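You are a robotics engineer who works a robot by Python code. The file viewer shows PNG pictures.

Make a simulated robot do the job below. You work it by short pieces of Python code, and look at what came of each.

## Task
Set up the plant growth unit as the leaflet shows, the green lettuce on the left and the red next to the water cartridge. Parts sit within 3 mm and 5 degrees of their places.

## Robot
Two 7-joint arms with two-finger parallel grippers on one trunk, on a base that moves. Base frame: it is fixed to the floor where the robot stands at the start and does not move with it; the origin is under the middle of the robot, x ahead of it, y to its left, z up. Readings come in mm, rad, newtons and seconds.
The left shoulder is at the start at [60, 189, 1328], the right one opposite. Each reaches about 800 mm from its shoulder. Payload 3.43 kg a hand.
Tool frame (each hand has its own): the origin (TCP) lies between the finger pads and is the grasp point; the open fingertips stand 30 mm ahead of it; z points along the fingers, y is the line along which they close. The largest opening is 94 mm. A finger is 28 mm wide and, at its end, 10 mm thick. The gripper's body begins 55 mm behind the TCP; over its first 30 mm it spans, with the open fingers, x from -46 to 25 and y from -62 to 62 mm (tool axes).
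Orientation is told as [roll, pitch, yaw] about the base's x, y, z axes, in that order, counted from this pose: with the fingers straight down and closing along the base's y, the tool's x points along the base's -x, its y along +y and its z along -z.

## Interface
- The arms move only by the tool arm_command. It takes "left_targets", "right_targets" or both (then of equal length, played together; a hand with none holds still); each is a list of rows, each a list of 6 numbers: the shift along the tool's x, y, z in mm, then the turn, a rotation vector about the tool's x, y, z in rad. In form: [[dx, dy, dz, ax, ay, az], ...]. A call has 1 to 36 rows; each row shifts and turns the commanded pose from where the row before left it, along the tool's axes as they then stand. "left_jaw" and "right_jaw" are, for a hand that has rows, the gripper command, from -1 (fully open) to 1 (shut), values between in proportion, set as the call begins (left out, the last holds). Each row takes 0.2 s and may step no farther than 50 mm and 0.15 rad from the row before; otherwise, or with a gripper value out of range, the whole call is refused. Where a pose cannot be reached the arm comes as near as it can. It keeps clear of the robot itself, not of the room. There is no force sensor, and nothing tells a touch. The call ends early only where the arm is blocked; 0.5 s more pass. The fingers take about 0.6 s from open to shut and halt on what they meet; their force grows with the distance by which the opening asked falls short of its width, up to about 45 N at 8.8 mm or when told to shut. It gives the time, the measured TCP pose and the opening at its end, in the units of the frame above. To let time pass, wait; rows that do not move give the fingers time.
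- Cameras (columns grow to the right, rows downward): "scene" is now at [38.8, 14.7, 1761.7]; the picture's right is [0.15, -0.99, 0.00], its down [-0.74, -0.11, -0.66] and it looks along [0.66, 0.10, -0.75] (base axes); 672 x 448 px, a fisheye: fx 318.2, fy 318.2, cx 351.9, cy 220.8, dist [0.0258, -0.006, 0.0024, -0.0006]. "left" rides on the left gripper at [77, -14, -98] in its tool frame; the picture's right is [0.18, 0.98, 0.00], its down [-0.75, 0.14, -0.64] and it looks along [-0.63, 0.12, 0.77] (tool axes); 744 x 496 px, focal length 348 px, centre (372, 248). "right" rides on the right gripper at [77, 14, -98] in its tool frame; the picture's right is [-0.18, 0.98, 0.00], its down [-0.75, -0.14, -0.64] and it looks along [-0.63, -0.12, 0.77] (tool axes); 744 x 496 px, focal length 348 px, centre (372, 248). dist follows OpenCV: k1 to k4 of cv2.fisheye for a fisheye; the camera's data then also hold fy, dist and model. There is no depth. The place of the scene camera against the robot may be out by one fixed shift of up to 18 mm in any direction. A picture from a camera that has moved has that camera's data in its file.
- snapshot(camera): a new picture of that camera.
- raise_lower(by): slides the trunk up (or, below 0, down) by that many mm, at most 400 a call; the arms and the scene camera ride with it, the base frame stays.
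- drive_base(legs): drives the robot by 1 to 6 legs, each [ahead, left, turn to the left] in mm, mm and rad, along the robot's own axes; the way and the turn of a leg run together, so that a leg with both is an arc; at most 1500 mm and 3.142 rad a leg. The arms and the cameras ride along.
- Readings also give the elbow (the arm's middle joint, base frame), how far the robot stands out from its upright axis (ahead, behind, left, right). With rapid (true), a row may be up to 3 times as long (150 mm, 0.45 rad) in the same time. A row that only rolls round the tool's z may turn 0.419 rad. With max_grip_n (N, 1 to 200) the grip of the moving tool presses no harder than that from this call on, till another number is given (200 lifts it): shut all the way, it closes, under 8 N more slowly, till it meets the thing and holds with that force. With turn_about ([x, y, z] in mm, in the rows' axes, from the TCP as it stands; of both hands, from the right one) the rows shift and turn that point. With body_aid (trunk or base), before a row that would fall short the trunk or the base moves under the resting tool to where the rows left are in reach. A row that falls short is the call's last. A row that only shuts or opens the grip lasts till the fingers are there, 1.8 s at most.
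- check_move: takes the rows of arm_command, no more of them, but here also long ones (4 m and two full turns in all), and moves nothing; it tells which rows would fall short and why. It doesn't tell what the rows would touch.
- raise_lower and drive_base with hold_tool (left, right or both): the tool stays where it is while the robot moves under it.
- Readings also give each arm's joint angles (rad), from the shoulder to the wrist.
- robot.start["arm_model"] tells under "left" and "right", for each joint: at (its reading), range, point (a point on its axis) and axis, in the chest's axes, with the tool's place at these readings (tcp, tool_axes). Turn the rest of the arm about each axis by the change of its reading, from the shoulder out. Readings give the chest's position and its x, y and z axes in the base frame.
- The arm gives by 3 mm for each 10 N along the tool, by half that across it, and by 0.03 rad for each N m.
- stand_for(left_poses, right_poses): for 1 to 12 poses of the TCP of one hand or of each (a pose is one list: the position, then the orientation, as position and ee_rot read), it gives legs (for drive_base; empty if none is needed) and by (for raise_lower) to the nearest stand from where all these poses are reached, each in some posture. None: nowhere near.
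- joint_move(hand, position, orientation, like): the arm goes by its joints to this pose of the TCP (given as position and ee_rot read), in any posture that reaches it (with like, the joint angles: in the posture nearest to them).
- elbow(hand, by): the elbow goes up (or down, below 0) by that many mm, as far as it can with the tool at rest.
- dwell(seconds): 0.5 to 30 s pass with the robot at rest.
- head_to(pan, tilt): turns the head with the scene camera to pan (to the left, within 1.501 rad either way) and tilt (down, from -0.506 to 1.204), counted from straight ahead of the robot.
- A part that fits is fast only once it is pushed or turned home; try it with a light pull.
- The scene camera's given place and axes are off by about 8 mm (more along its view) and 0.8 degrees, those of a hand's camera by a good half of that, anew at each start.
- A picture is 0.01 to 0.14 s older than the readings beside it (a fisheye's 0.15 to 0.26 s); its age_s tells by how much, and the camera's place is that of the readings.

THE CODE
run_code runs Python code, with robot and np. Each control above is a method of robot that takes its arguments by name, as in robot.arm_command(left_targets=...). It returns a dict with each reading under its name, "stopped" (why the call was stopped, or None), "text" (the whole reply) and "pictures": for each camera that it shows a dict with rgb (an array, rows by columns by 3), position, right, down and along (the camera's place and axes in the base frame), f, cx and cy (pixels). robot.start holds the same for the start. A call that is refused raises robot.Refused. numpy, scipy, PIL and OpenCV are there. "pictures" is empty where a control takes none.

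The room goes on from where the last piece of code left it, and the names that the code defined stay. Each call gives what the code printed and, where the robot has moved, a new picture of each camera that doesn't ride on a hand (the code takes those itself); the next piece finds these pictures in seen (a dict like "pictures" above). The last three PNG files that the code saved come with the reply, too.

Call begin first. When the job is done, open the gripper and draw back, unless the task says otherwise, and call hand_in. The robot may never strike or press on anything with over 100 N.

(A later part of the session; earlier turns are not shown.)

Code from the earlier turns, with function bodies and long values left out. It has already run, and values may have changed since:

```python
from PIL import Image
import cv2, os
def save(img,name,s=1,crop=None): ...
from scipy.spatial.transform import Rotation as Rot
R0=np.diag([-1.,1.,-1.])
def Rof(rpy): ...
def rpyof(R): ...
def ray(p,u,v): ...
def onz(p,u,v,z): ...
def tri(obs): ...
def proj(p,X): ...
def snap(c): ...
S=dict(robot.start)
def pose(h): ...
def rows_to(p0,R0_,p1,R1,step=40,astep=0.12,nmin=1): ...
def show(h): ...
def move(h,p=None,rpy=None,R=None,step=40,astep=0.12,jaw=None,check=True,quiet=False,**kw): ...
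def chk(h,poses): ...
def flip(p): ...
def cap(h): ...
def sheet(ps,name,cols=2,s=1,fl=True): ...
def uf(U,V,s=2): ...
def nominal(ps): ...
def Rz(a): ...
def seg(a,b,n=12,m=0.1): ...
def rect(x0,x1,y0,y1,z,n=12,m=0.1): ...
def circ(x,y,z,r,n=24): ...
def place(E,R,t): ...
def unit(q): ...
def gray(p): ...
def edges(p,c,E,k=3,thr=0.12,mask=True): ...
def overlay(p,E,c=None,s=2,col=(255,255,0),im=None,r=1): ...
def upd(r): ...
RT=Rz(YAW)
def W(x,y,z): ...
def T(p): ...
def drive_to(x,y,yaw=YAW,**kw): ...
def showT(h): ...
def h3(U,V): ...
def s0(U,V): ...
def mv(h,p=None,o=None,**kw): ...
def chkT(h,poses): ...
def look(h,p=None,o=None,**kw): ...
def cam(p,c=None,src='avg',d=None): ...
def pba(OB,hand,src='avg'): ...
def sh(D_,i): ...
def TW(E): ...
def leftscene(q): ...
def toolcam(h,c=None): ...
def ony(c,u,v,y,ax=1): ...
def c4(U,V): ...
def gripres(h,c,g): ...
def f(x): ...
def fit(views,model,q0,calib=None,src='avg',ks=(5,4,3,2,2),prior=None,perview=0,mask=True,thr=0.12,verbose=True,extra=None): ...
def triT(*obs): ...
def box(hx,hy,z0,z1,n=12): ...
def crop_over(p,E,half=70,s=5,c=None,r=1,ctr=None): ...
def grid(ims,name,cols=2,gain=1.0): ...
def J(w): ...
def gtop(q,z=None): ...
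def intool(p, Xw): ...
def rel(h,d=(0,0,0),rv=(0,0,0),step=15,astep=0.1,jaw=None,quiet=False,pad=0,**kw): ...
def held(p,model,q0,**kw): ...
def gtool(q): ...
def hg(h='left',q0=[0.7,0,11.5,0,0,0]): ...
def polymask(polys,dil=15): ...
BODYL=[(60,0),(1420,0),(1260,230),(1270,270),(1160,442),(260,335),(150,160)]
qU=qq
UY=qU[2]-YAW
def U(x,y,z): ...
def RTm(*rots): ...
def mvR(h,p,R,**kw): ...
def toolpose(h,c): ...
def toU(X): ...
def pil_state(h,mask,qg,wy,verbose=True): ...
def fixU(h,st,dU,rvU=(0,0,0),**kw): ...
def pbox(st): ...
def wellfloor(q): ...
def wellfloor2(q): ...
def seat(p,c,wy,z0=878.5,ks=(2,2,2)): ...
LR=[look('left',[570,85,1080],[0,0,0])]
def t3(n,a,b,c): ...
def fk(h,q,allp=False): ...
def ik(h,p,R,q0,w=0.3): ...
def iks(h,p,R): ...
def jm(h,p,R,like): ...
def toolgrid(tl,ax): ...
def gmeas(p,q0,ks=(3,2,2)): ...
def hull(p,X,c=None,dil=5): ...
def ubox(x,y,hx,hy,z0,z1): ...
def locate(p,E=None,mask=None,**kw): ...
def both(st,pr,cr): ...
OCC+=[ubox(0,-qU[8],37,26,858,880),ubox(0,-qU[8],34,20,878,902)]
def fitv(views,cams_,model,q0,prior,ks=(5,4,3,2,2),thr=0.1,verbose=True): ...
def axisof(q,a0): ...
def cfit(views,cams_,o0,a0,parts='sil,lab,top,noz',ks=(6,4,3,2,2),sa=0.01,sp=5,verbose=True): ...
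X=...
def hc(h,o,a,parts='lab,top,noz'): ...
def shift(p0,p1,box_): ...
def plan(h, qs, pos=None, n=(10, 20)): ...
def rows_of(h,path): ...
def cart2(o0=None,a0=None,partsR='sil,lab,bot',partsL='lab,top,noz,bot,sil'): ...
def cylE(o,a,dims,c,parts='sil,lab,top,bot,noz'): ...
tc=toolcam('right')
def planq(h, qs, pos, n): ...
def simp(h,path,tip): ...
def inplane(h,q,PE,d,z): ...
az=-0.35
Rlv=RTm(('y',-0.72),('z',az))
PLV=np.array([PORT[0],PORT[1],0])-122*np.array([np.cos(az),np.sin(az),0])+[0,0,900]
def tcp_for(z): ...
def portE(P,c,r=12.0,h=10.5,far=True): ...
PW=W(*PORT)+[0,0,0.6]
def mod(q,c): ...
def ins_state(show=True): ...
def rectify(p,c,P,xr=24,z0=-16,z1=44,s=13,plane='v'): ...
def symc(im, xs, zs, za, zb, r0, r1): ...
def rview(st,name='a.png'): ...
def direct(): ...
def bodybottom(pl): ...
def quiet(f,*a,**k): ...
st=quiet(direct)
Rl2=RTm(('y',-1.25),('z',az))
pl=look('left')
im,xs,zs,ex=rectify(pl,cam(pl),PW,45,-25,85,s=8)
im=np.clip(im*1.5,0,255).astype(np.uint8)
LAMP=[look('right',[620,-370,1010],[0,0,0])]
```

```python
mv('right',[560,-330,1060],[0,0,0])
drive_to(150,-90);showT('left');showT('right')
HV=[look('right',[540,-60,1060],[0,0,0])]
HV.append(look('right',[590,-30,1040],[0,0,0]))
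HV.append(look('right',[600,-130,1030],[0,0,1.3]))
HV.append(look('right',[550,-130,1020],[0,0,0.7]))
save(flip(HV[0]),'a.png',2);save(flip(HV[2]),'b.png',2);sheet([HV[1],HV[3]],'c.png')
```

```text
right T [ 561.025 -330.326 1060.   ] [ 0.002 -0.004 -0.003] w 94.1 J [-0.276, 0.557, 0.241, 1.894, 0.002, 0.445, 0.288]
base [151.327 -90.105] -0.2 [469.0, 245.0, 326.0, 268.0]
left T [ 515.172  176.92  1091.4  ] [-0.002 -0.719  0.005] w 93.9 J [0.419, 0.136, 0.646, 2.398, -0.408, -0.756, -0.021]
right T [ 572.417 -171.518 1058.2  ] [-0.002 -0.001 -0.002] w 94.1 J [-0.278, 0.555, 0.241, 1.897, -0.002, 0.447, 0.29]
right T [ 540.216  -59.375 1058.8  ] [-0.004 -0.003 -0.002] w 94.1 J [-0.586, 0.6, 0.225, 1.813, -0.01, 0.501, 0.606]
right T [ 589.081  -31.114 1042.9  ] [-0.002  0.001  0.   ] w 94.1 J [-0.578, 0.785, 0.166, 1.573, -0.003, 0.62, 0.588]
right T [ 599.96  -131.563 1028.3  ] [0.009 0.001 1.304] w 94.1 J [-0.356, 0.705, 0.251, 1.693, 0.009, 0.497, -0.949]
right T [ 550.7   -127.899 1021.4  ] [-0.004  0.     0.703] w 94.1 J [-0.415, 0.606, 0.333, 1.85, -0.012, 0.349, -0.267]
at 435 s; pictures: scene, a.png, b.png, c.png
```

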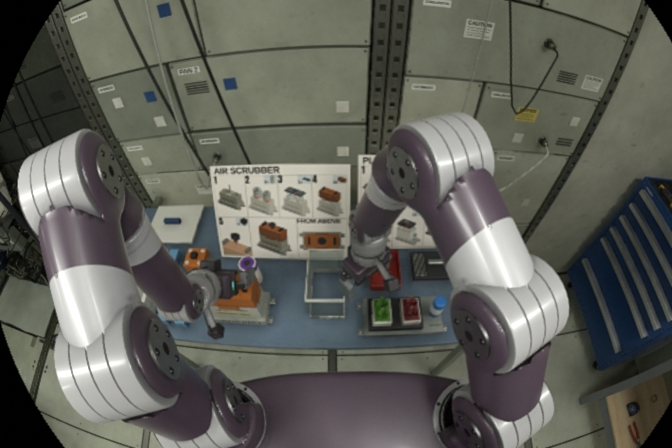

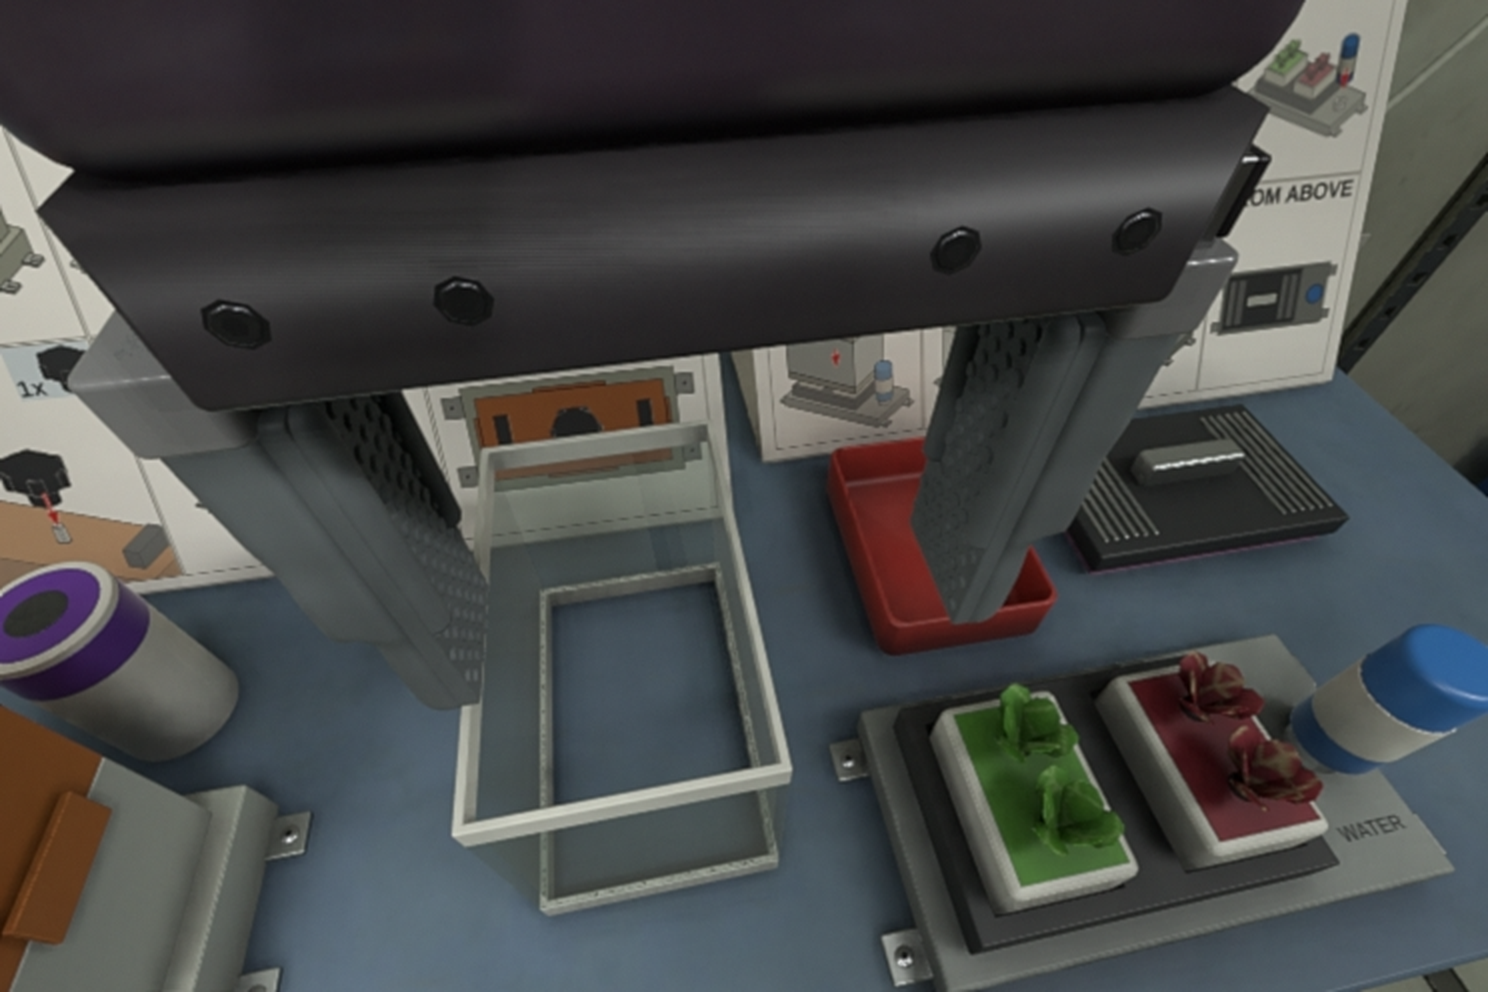

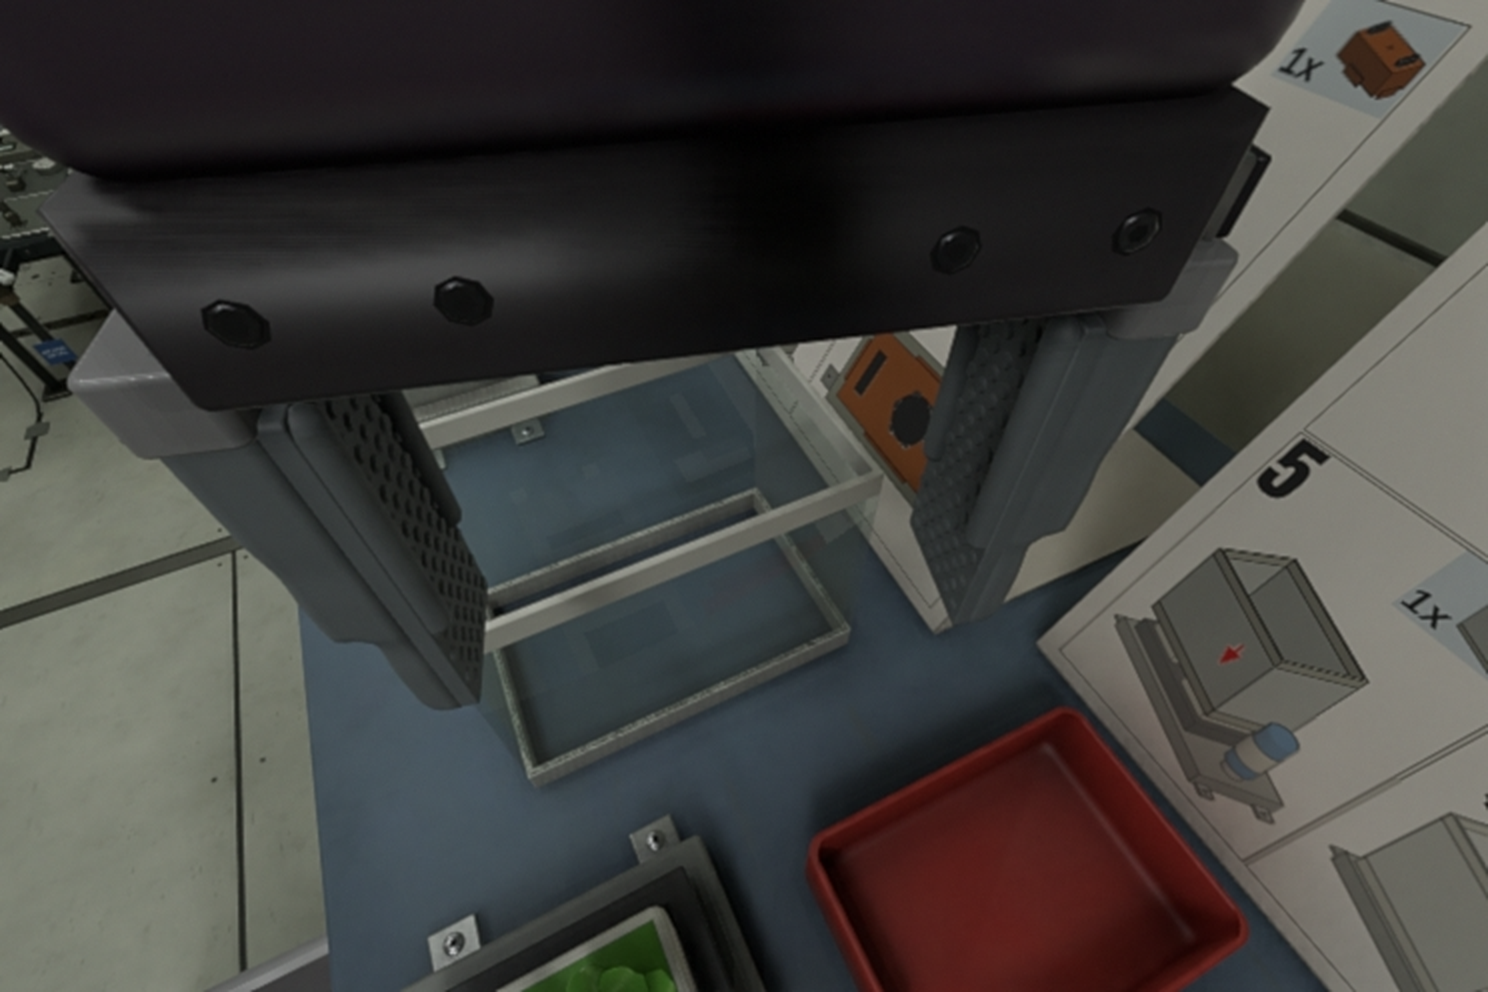

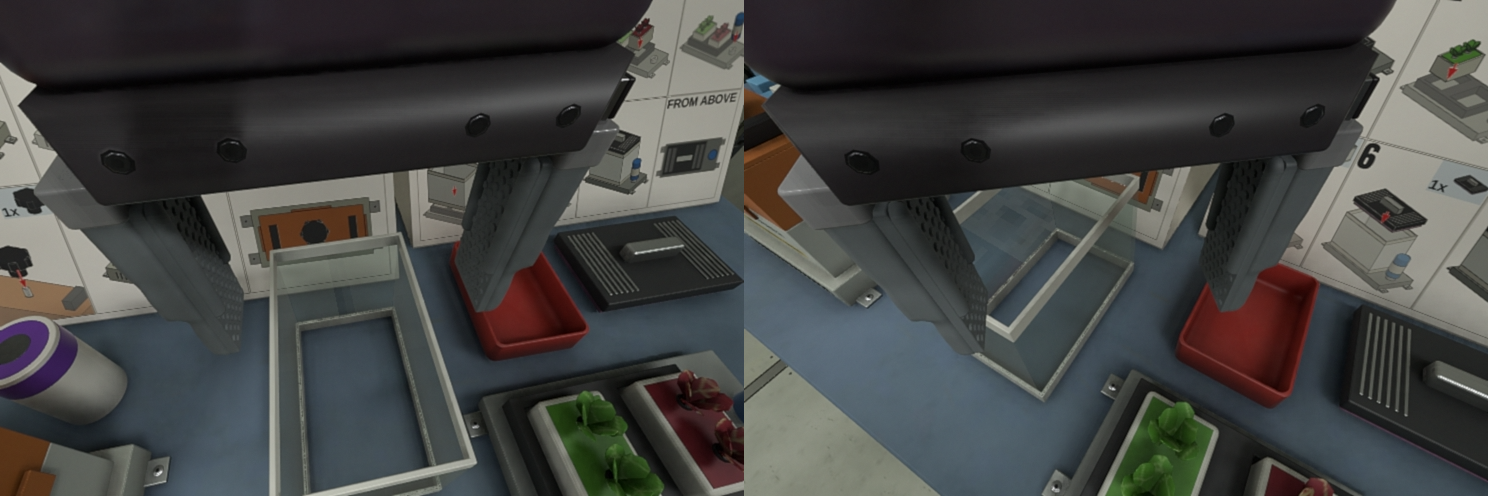

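```python
def barE(cl,a,b,t,z0,z1,n=12,m=0.1):
    # silhouettes of the 4 bars of a ring, camera position cl in the ring's frame
    E=[]
    for ax,half,L in((0,a,b),(1,b,a)):
        for sg in(-1,1):
            cs_=[(sg*half,z0),(sg*half,z1),(sg*(half-t),z0),(sg*(half-t),z1)]
            mid=np.array([sg*(half-t/2)-cl[ax],(z0+z1)/2-cl[2]])
            ang=[np.arctan2(mid[0]*(z-cl[2])-mid[1]*(u-cl[ax]),mid[0]*(u-cl[ax])+mid[1]*(z-cl[2])) for u,z in cs_]
            for k in(np.argmin(ang),np.argmax(ang)):
                u,z=cs_[k];E.append(seg((u,-L,z),(u,L,z),n,m) if ax==0 else seg((-L,u,z),(L,u,z),n,m))
    return np.vstack(E)
def hoodE(R,o,d,c,rings='tb'):
    a,b,t,hb,H=d;cl=R.T@(c['position']-o);E=[]
    if 'b' in rings:E.append(barE(cl,a,b,t,0,hb))
    if 't' in rings:E.append(barE(cl,a,b,t,H-hb,H))
    return place(np.vstack(E),R,o)
for n,(a,b) in dict(tFL=((453,826),None),tFR=((791,768),(475*2,459*2)),tBL=((481,448),(270*2,252*2)),tBR=((707,424),(401*2,232*2)),bFR=((778,866),(441*2,490*2))).items():
    if b: print(n,*triT((HV[0],*a,2),(HV[1],*b,2)))
print('bFR',*triT((HV[0],778,866,2),(HV[2],536,787,2),(HV[3],1045-744,401,1)))
print('tBR',*triT((HV[0],707,424,2),(HV[2],882,475,2)))
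vs=HV+LR;cs=[cam(p) for p in vs]
def mod(q,c):
    i=[k is c for k in cs].index(True);return hoodE(RT@Rz(q[3]),W(*q[:3])+q[9+3*i:12+3*i],q[4:9],c)
qH=fitv(vs,cs,mod,np.r_[610,-29,820,0.02,78,50.5,4,10,118,np.zeros(21)],np.r_[5,5,3,.05,3,3,1,2,5,np.ones(21)*0.7],ks=(4,3,3,2,2,1.5))
grid([crop_over(vs[i],mod(qH,cs[i]),133,3,cs[i]) for i in (0,2,1,5)],'a.png',gain=1.3)
```

```text
tFR [534.169 -79.564 935.352] [0.708 0.708]
tBL [681.976  20.187 944.81 ] [0.034 0.034]
tBR [683.037 -75.908 943.146] [2.014 2.014]
bFR [531.683 -78.989 818.769] [0.761 0.761]
bFR [531.714 -78.282 820.454] [0.798 0.329 1.069]
tBR [686.339 -75.139 938.148] [0.478 0.478]
n [166, 155, 130, 110, 110, 147, 111] med [0.203 0.244 0.283 0.183 0.22  0.18  0.155]
q [608.368 -28.046 819.092   0.007  77.319  49.449   3.092  11.816 123.289  -0.607  -0.206  -0.107   0.249  -0.604   0.419  -0.483  -0.112   0.419
   0.504   0.148   0.395   0.24    0.535  -1.003   0.461   0.255  -0.236  -0.392   0.009   0.064]
sd [0.376 0.273 0.795 0.001 0.195 0.128 0.09  0.221 0.382 0.302 0.284 0.367 0.285 0.279 0.339 0.335 0.504 0.388 0.322 0.422 0.431 0.302 0.372 0.41
 0.279 0.344 0.346 0.295 0.418 0.419]
at 435 s; pictures: a.png
```

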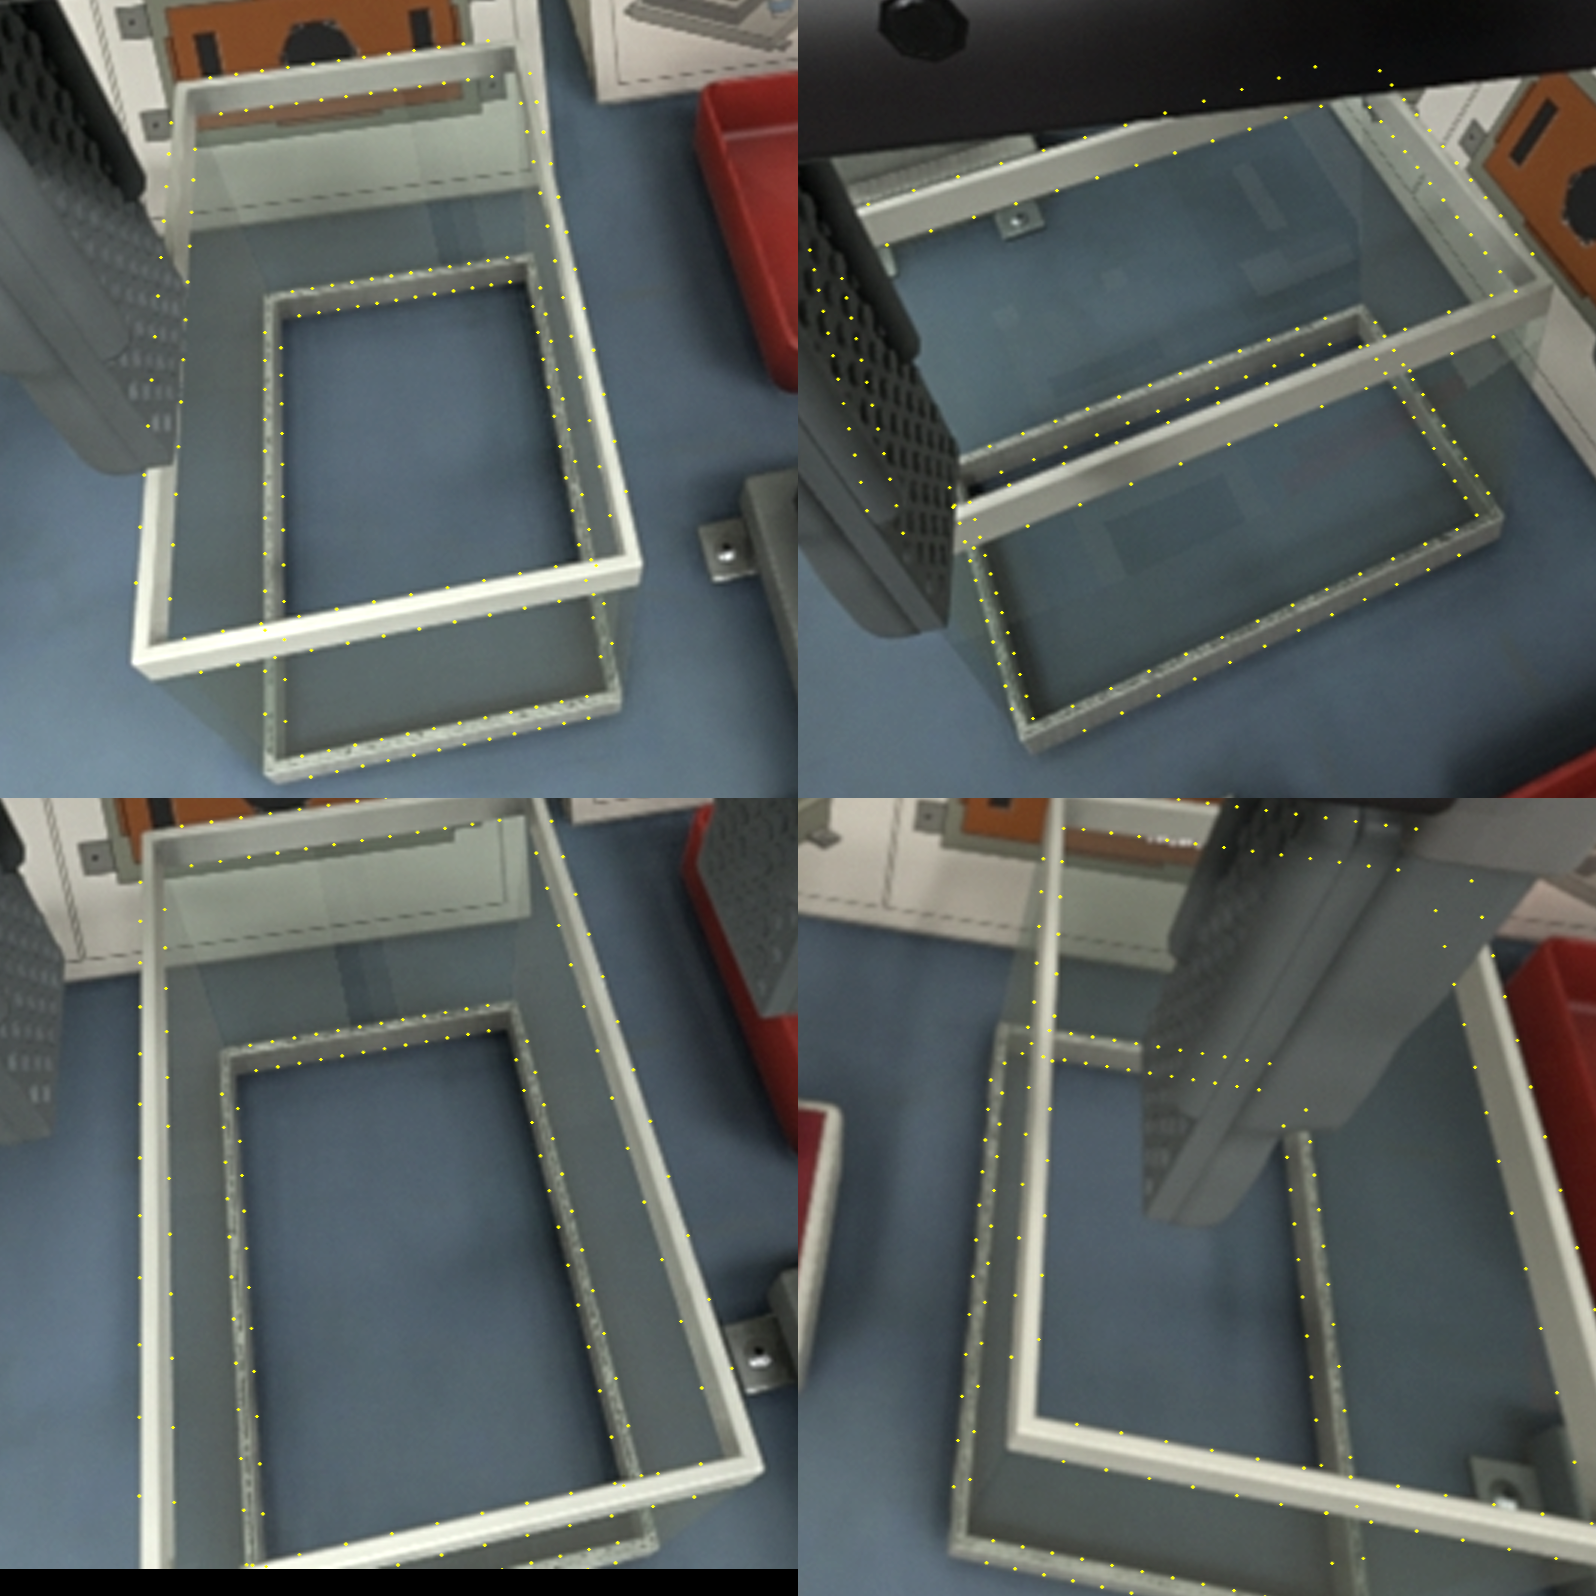

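```python
HD=np.array([77.3,49.45,3.05,11.5,122.6])
GW=np.array([608.37,-28.05,0])+Rz(0.007)@[0,-(49.45-1.5),0]
mv('right',[GW[0],GW[1],1020],[0,0,0.007],jaw=J(34),step=20)
BODYR=[(0,0),(1310,0),(1275,110),(1160,305),(205,412),(40,210),(0,130)]
def fingmask(h,w):
    tcm=toolcam(h);m=polymask([BODYR if h=='right' else BODYL])
    for sg in(-1,1):
        for (x,y0,y1,z0,z1) in((14.5,-0.5,10.5,10,30.5),(14.5,-2,15,-50,14),(16,0,16,-58,-42)):
            X=np.array([[sx*x,sg*(w/2+y),z] for sx in(-1,1) for y in(y0,y1) for z in(z0,z1)])
            m|=hull(None,X,tcm,7)
    return m
def hmeas(p,o0,R0_,mask,c=None,sig=(3,0.01),ks=(4,3,2,2),extra=()):
    p=dict(p);p['mask']=mask;c=cam(p) if c is None else c
    def Ro(q): R=Rot.from_rotvec(q[3:]).as_matrix()@R0_;return R,q[:3]-R@[0,0,60]
    vs=[p]+[e[0] for e in extra];cs=[c]+[e[1] for e in extra]
    q=fitv(vs,cs,lambda q,c:hoodE(*Ro(q),HD,c),np.r_[o0+R0_@[0,0,60],0,0,0],np.r_[[sig[0]]*3,sig[1]*np.ones(3)],ks,verbose=False);return Ro(q)
RH0=RT@Rz(0.007);OH0=W(608.37,-28.05,819.5)
for z in (980,934):
    p=look('right',[GW[0],GW[1],z],[0,0,0.007],step=8) if z==980 else (rel('right',(0.6*X[0],0.7*X[1],X[2]),step=6),look('right'))[1]
    R_,o_=hmeas(p,OH0,RH0,fingmask('right',34),sig=(2,0.002));X=intool(p,o_+R_@[0,-47.95,HD[4]-8]);print('grasp pt in tool',X)
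Image.fromarray(overlay(p,hoodE(R_,o_,HD,cam(p)))).save('a.png')
```

```text
right T [ 609.492  -78.183 1018.4  ] [0.002 0.001 0.006] w 33.6 J [-0.463, 0.798, 0.23, 1.555, 0.002, 0.559, 0.463]
right T [606.81  -77.121 979.8  ] [0.003 0.002 0.008] w 33.6 J [-0.466, 0.881, 0.257, 1.51, 0.003, 0.492, 0.464]
grasp pt in tool [-0.797 -0.006 45.711]
right T [608.535 -75.627 934.4  ] [0.003 0.002 0.008] w 33.6 J [-0.464, 0.998, 0.278, 1.433, 0.003, 0.433, 0.461]
grasp pt in tool [0.07  0.042 0.616]
at 441 s; pictures: scene, a.png
```

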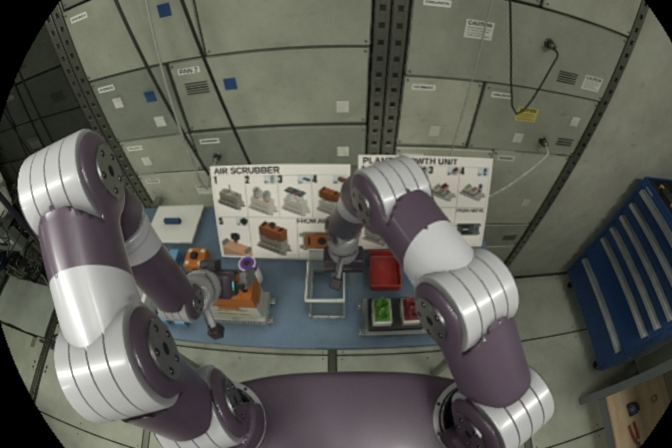

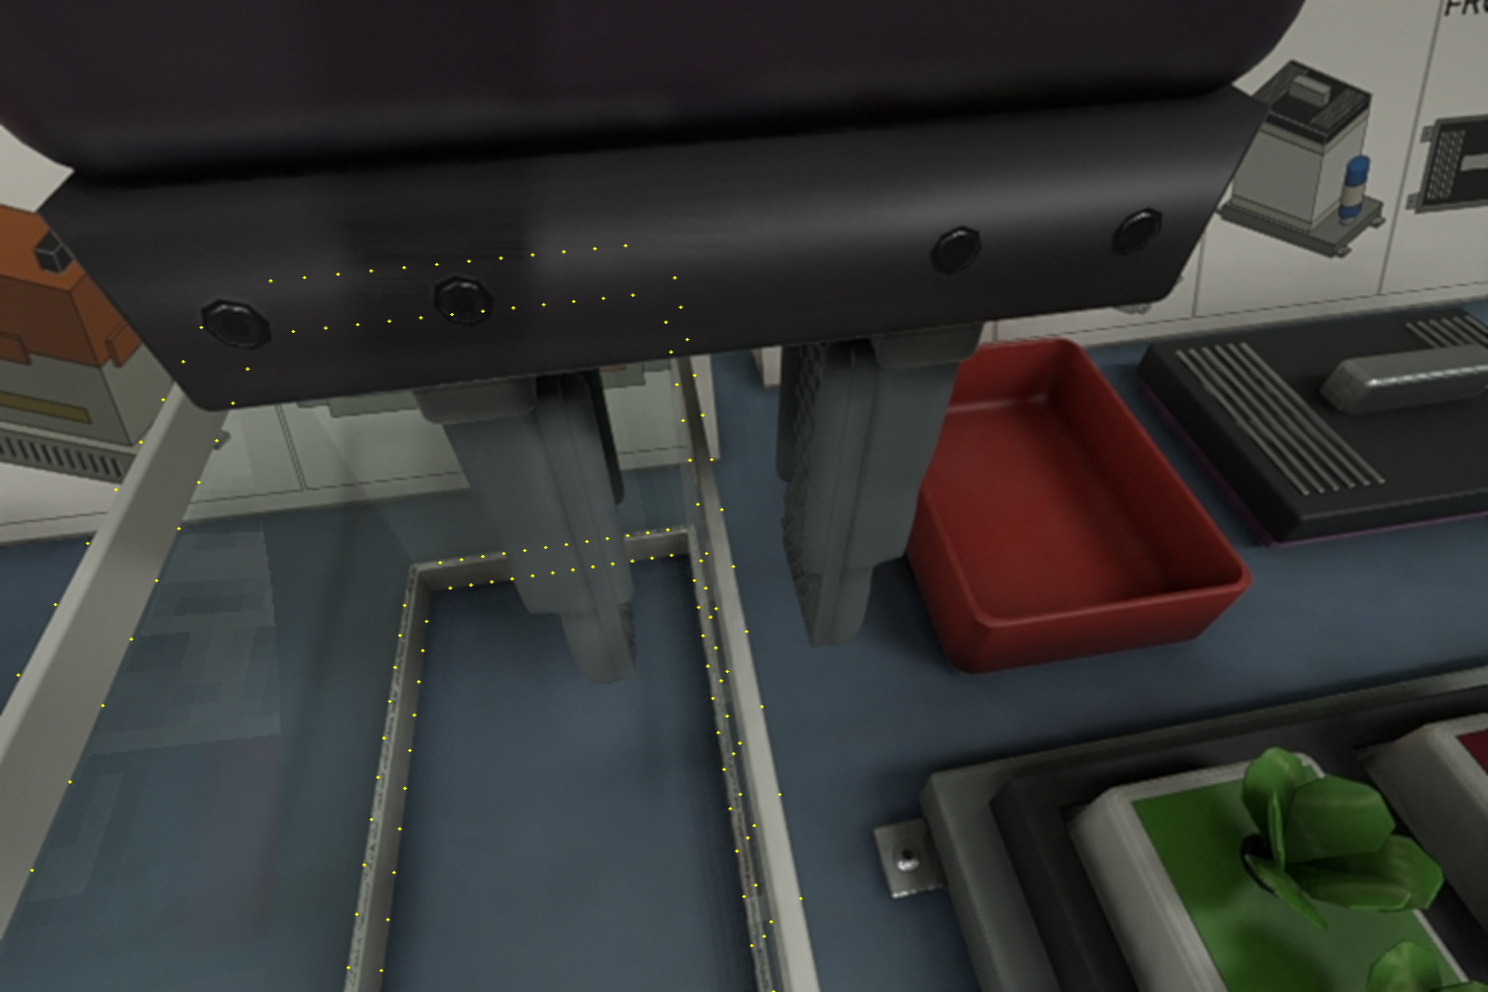

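```python
rel('right',jaw=J(12),pad=2)
rel('right',jaw=1,max_grip_n=40,pad=6)
p=look('right');tR,RR=toolpose('right',cam(p))
MH=fingmask('right',4)
RHt,OHt=hmeas(p,RR.T@(o_-tR),RR.T@R_,MH,c=tc,sig=(2,0.01))
def hshow(R,o): print('hood in tool: o',o,'rot',Rot.from_matrix(R@R0.T).as_rotvec(),'w',S['right_gripper_width'])
hshow(RHt,OHt)
rel('right',(0,0,-6),step=2);p=look('right')
RHt,OHt=hmeas(p,OHt,RHt,MH,c=tc,sig=(2,0.02),ks=(6,4,3,2));hshow(RHt,OHt)
upd(robot.dwell(seconds=2));p=look('right');RHt,OHt=hmeas(p,OHt,RHt,MH,c=tc,sig=(2,0.02));hshow(RHt,OHt)
Image.fromarray(overlay(p,hoodE(RHt,OHt,HD,tc),tc)).save('a.png')
```

```text
right T [608.549 -75.215 934.2  ] [0.003 0.002 0.008] w 11.8 J [-0.466, 0.998, 0.278, 1.431, 0.003, 0.433, 0.463]
right T [608.417 -75.55  934.5  ] [0.002 0.004 0.008] w 6.8 J [-0.466, 0.998, 0.278, 1.431, 0.002, 0.435, 0.464]
hood in tool: o [ -0.447  47.857 114.895] rot [ 0.002  0.001 -0.   ] w 6.8
right T [608.878 -74.838 940.4  ] [-0.002  0.003  0.01 ] w 6.8 J [-0.468, 0.984, 0.272, 1.436, -0.002, 0.449, 0.469]
hood in tool: o [ -0.678  47.579 115.153] rot [0.004 0.005 0.   ] w 6.8
hood in tool: o [ -0.823  47.363 115.33 ] rot [ 0.007  0.007 -0.001] w 6.8
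at 448 s; pictures: scene, a.png
```

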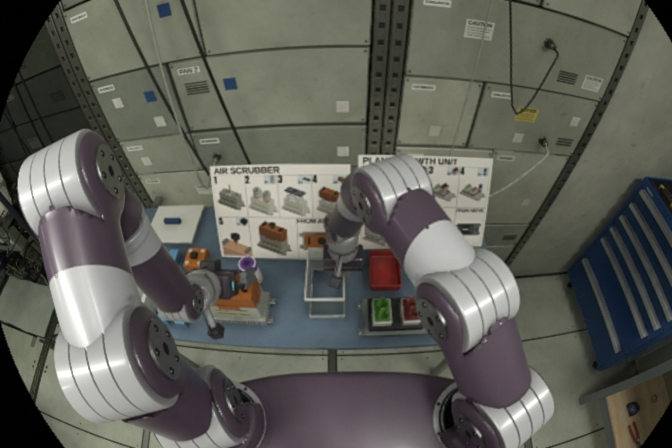

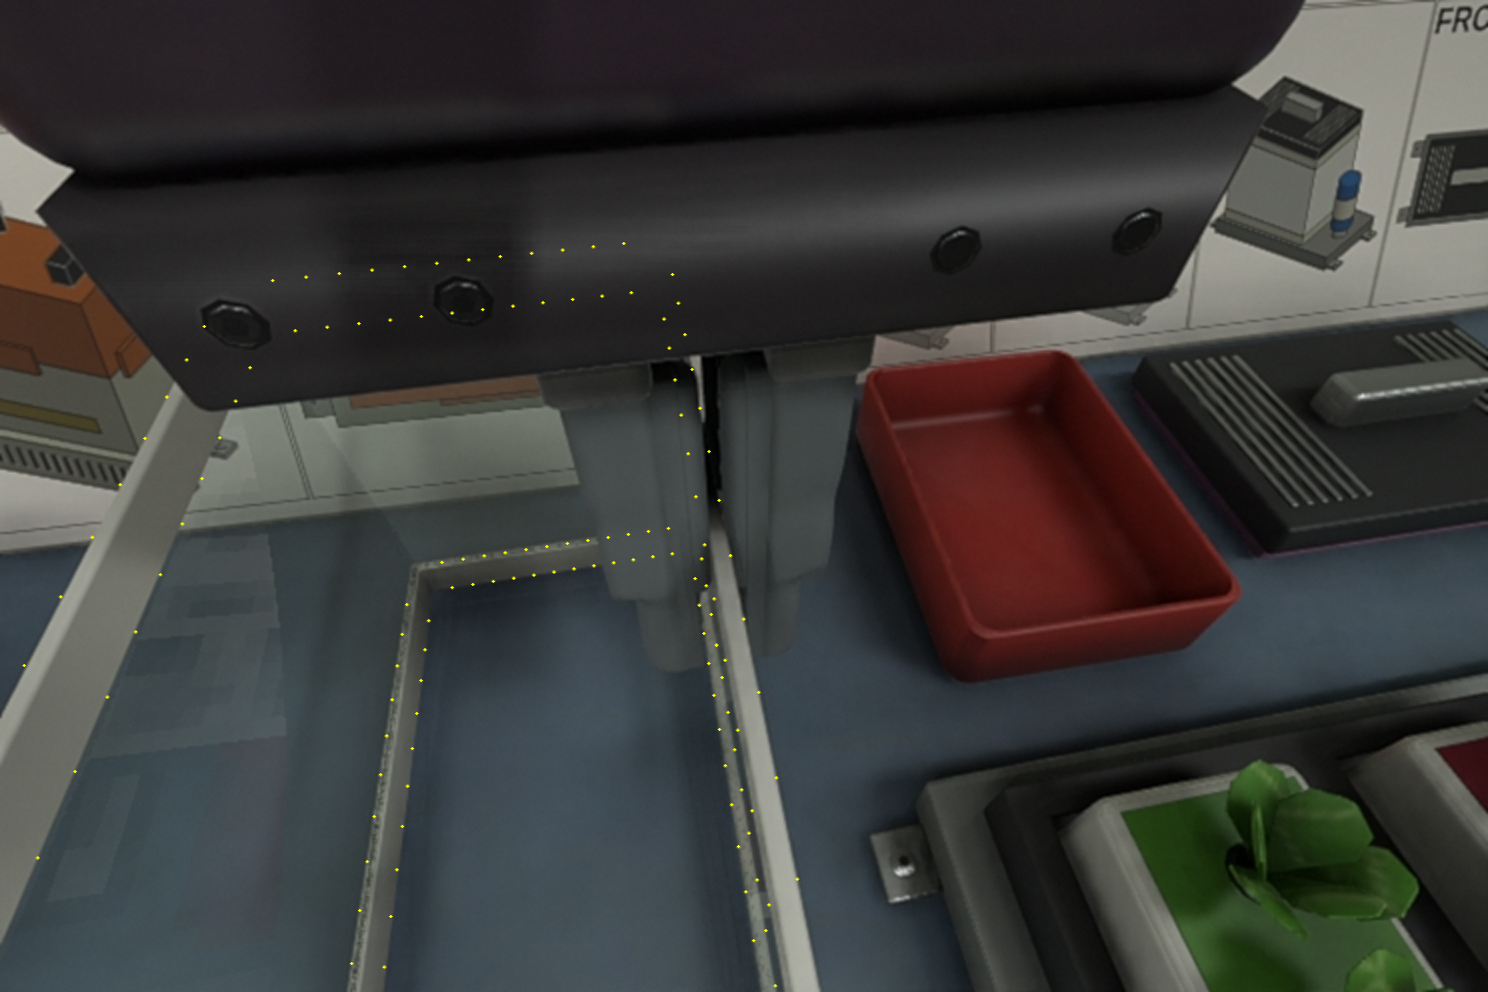

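```python
R1_,O1_=RHt.copy(),OHt.copy();ph0=p
hshow(*hmeas(ph0,O1_,R1_,MH,c=tc,sig=(2,0.02)))
upd(robot.dwell(seconds=5));p=look('right');hshow(*hmeas(p,O1_,R1_,MH,c=tc,sig=(2,0.02)))
def subshift(p0,p1,box_):
    x0,y0,x1,y1=box_;a=cv2.cvtColor(flip(p0),cv2.COLOR_RGB2GRAY).astype(np.float32)[y0:y1,x0:x1];b=cv2.cvtColor(flip(p1),cv2.COLOR_RGB2GRAY).astype(np.float32)[y0:y1,x0:x1]
    M=np.eye(2,3,dtype=np.float32);cc,M=cv2.findTransformECC(a,b,M,cv2.MOTION_TRANSLATION);return M[:,2],round(cc,3)
print(subshift(ph0,p,(190,270,240,310)))
```

```text
hood in tool: o [ -0.862  47.365 115.336] rot [ 0.007  0.007 -0.002] w 6.8
hood in tool: o [ -1.059  47.265 115.384] rot [ 0.008  0.008 -0.002] w 6.8
(array([-0.121, -0.076], dtype=float32), 0.976)
at 453 s; pictures: scene
```

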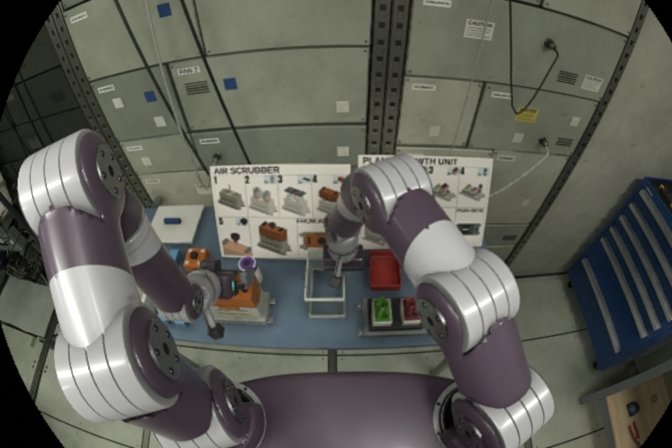

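```python
def hchk():
    global RHt,OHt
    p=look('right');RHt,OHt=hmeas(p,OHt,RHt,MH,c=tc,sig=(1,0.008));hshow(RHt,OHt);return p
for dz in (20,40,60):
    rel('right',(0,0,-dz),step=6);p=hchk()
    assert abs(OHt[2]-115.3)<2
Rh=RTm(('z',np.pi/2+UY))
chk('right',[(W(600+47.5,-40,1060),Rh)])
rel('right',(0,0,0),(0,0,-(np.pi/2+UY-0.008)),astep=0.06,turn_about=[0,47.5,0]);p=hchk()
```

```text
right T [608.94  -75.131 960.6  ] [-0.002  0.003  0.01 ] w 6.8 J [-0.468, 0.932, 0.267, 1.468, 0.0, 0.476, 0.469]
hood in tool: o [ -0.912  47.27  115.406] rot [ 0.007  0.007 -0.001] w 6.8
right T [ 609.653  -75.592 1002.   ] [-0.002  0.005  0.008] w 6.8 J [-0.466, 0.831, 0.253, 1.522, 0.0, 0.538, 0.468]
hood in tool: o [ -0.393  47.255 115.375] rot [ 0.008  0.007 -0.002] w 6.8
right T [ 608.34   -75.669 1061.4  ] [-0.002  0.003  0.01 ] w 6.8 J [-0.466, 0.705, 0.215, 1.571, 0.0, 0.653, 0.468]
hood in tool: o [ -0.1    46.83  115.082] rot [ 0.012  0.006 -0.003] w 6.8
every row is in reach
right T [ 657.067  -27.188 1060.1  ] [0.006 0.002 1.578] w 6.8 J [-0.51, 0.918, 0.122, 1.251, 0.0, 0.852, -1.059]
hood in tool: o [ -0.389  47.374 115.546] rot [ 0.009  0.005 -0.002] w 6.8
at 467 s; pictures: scene
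```

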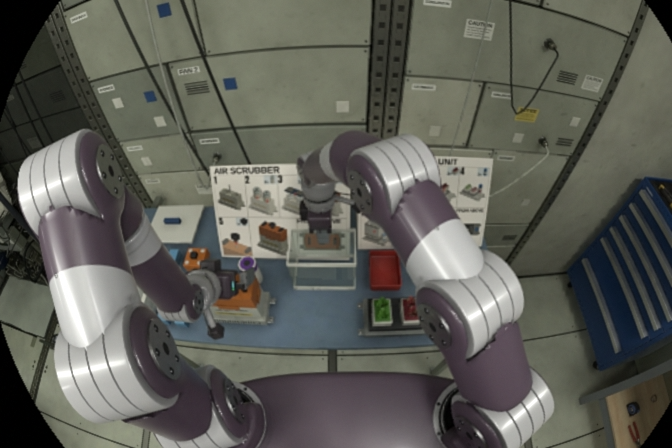

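```python
drive_to(70,-235);showT('left');showT('right');p=hchk()
HT=U(0,0,0)-RT.T@Rh@(OHt*[1,1,0]);print(HT)
mvR('right',(HT[0],HT[1],1050),Rh,step=10)
az2=-0.35;Rlv=RTm(('y',-0.80),('z',az2))
PLV=np.array([405,-170,900.])
print(PLV+RT.T@Rlv@[76,-17,-99],PLV+RT.T@Rlv@[0,0,-205],iks('left',W(*PLV),Rlv))
chk('left',[(W(400,-80,1040),RTm(('y',-0.75))),(W(400,-160,980),Rlv),(W(*PLV),Rlv)])
```

```text
base [  69.598 -232.786] -0.207 [557.0, 257.0, 325.0, 277.0]
left T [ 433.721   33.889 1092.4  ] [-0.003 -0.72   0.   ] w 93.9 J [0.415, 0.136, 0.646, 2.396, -0.407, -0.754, -0.021]
right T [ 575.847 -169.863 1060.4  ] [ 0.    -0.001  1.573] w 6.8 J [-0.508, 0.916, 0.124, 1.253, 0.0, 0.846, -1.061]
hood in tool: o [ -0.411  47.093 115.489] rot [ 0.01   0.006 -0.001] w 6.8
[ 577.33  -215.878    0.   ]
right T [ 575.885 -215.876 1050.1  ] [-0.002 -0.001  1.586] w 6.8 J [-0.422, 0.853, 0.176, 1.353, 0.0, 0.756, -1.155]
[ 282.719 -143.461  914.455] [ 266.858 -119.574 1042.825] [array([-0.522,  0.954,  0.861,  1.902,  0.122, -1.37 ,  0.092])]
left hand would fall short: row 2, 3 (row 2: the arm would meet the robot's body; short by 101.0 mm and 0.367 rad; another posture of the arm reaches the last pose; with body_aid the robot looks for a place from which the rows are in reach)
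at 471 s; pictures: scene
```

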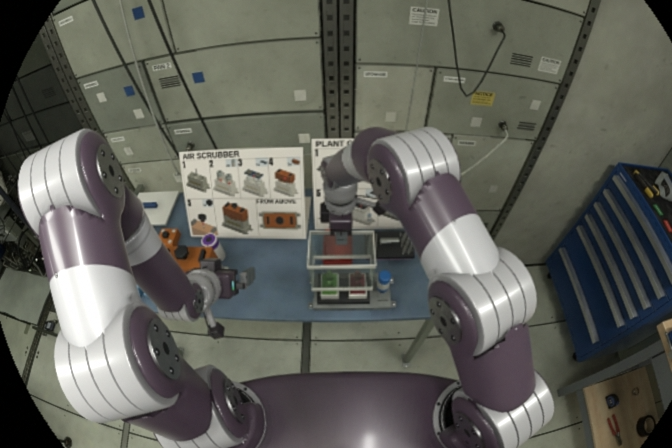

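```python
for pit,az_,P_ in ((-0.72,-0.35,(415,-150,900)),(-0.6,-0.35,(420,-165,895)),(-0.72,-0.5,(415,-120,900)),(-0.5,-0.3,(425,-175,890))):
    R_=RTm(('y',pit),('z',az_));P_=np.array(P_,float)
    print(pit,az_,P_,'cam',P_+RT.T@R_@[76,-17,-99],'tipmax',max((P_+RT.T@R_@[sx*14,sy*57,30])[0] for sx in(-1,1) for sy in(-1,1)))
    chk('left',[(W(420,10,980),RTm(('y',-0.65))),(W(415,-40,915),RTm(('y',pit),('z',az_/2))),(W(*P_),R_)])
```

```text
-0.72 -0.35 [ 415. -150.  900.] cam [ 294.176 -123.993  924.316] tipmax 463.01457509099737
every row is in reach
-0.6 -0.35 [ 420. -165.  895.] cam [ 302.738 -140.293  933.795] tipmax 466.31163556384087
every row is in reach
-0.72 -0.5 [ 415. -120.  900.] cam [299.419 -76.229 924.316] tipmax 468.92399276096523
every row is in reach
-0.5 -0.3 [ 425. -175.  890.] cam [ 310.916 -157.504  940.444] tipmax 467.322446115434
every row is in reach
at 471 s; pictures: scene
```

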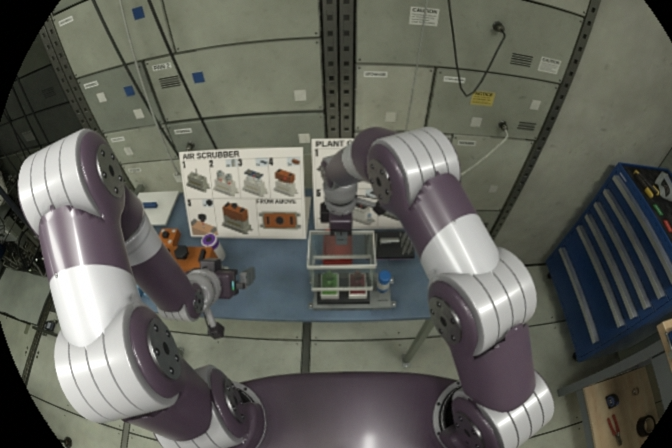

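```python
Rlv=RTm(('y',-0.72),('z',-0.3));PLV=np.array([412,-160,900.])
mvR('left',(420,10,980),RTm(('y',-0.65)),step=25);mvR('left',(412,-40,915),RTm(('y',-0.72),('z',-0.15)),step=25);mvR('left',PLV,Rlv,step=20)
mvR('right',(HT[0]+0.5,HT[1],873+115.4),Rh,step=6)
pr=look('right');pl=cap('left')
save(flip(pr),'a.png',2);save(flip(pl),'b.png',2)
```

```text
left T [422.349  12.022 978.3  ] [-0.001 -0.647  0.   ] w 93.9 J [0.302, 0.476, 0.904, 2.115, -0.222, -0.991, -0.126]
left T [411.274 -43.222 912.6  ] [ 0.002 -0.722 -0.149] w 93.9 J [0.11, 0.737, 1.068, 1.866, -0.182, -1.239, -0.141]
left T [ 411.947 -159.05   902.5  ] [-0.005 -0.72  -0.296] w 93.9 J [-0.485, 0.768, 1.031, 1.798, 0.126, -1.171, 0.089]
right T [ 578.14  -217.336  988.6  ] [ 0.    -0.001  1.582] w 6.8 J [-0.424, 0.986, 0.208, 1.279, 0.0, 0.665, -1.154]
at 479 s; pictures: scene, a.png, b.png
```

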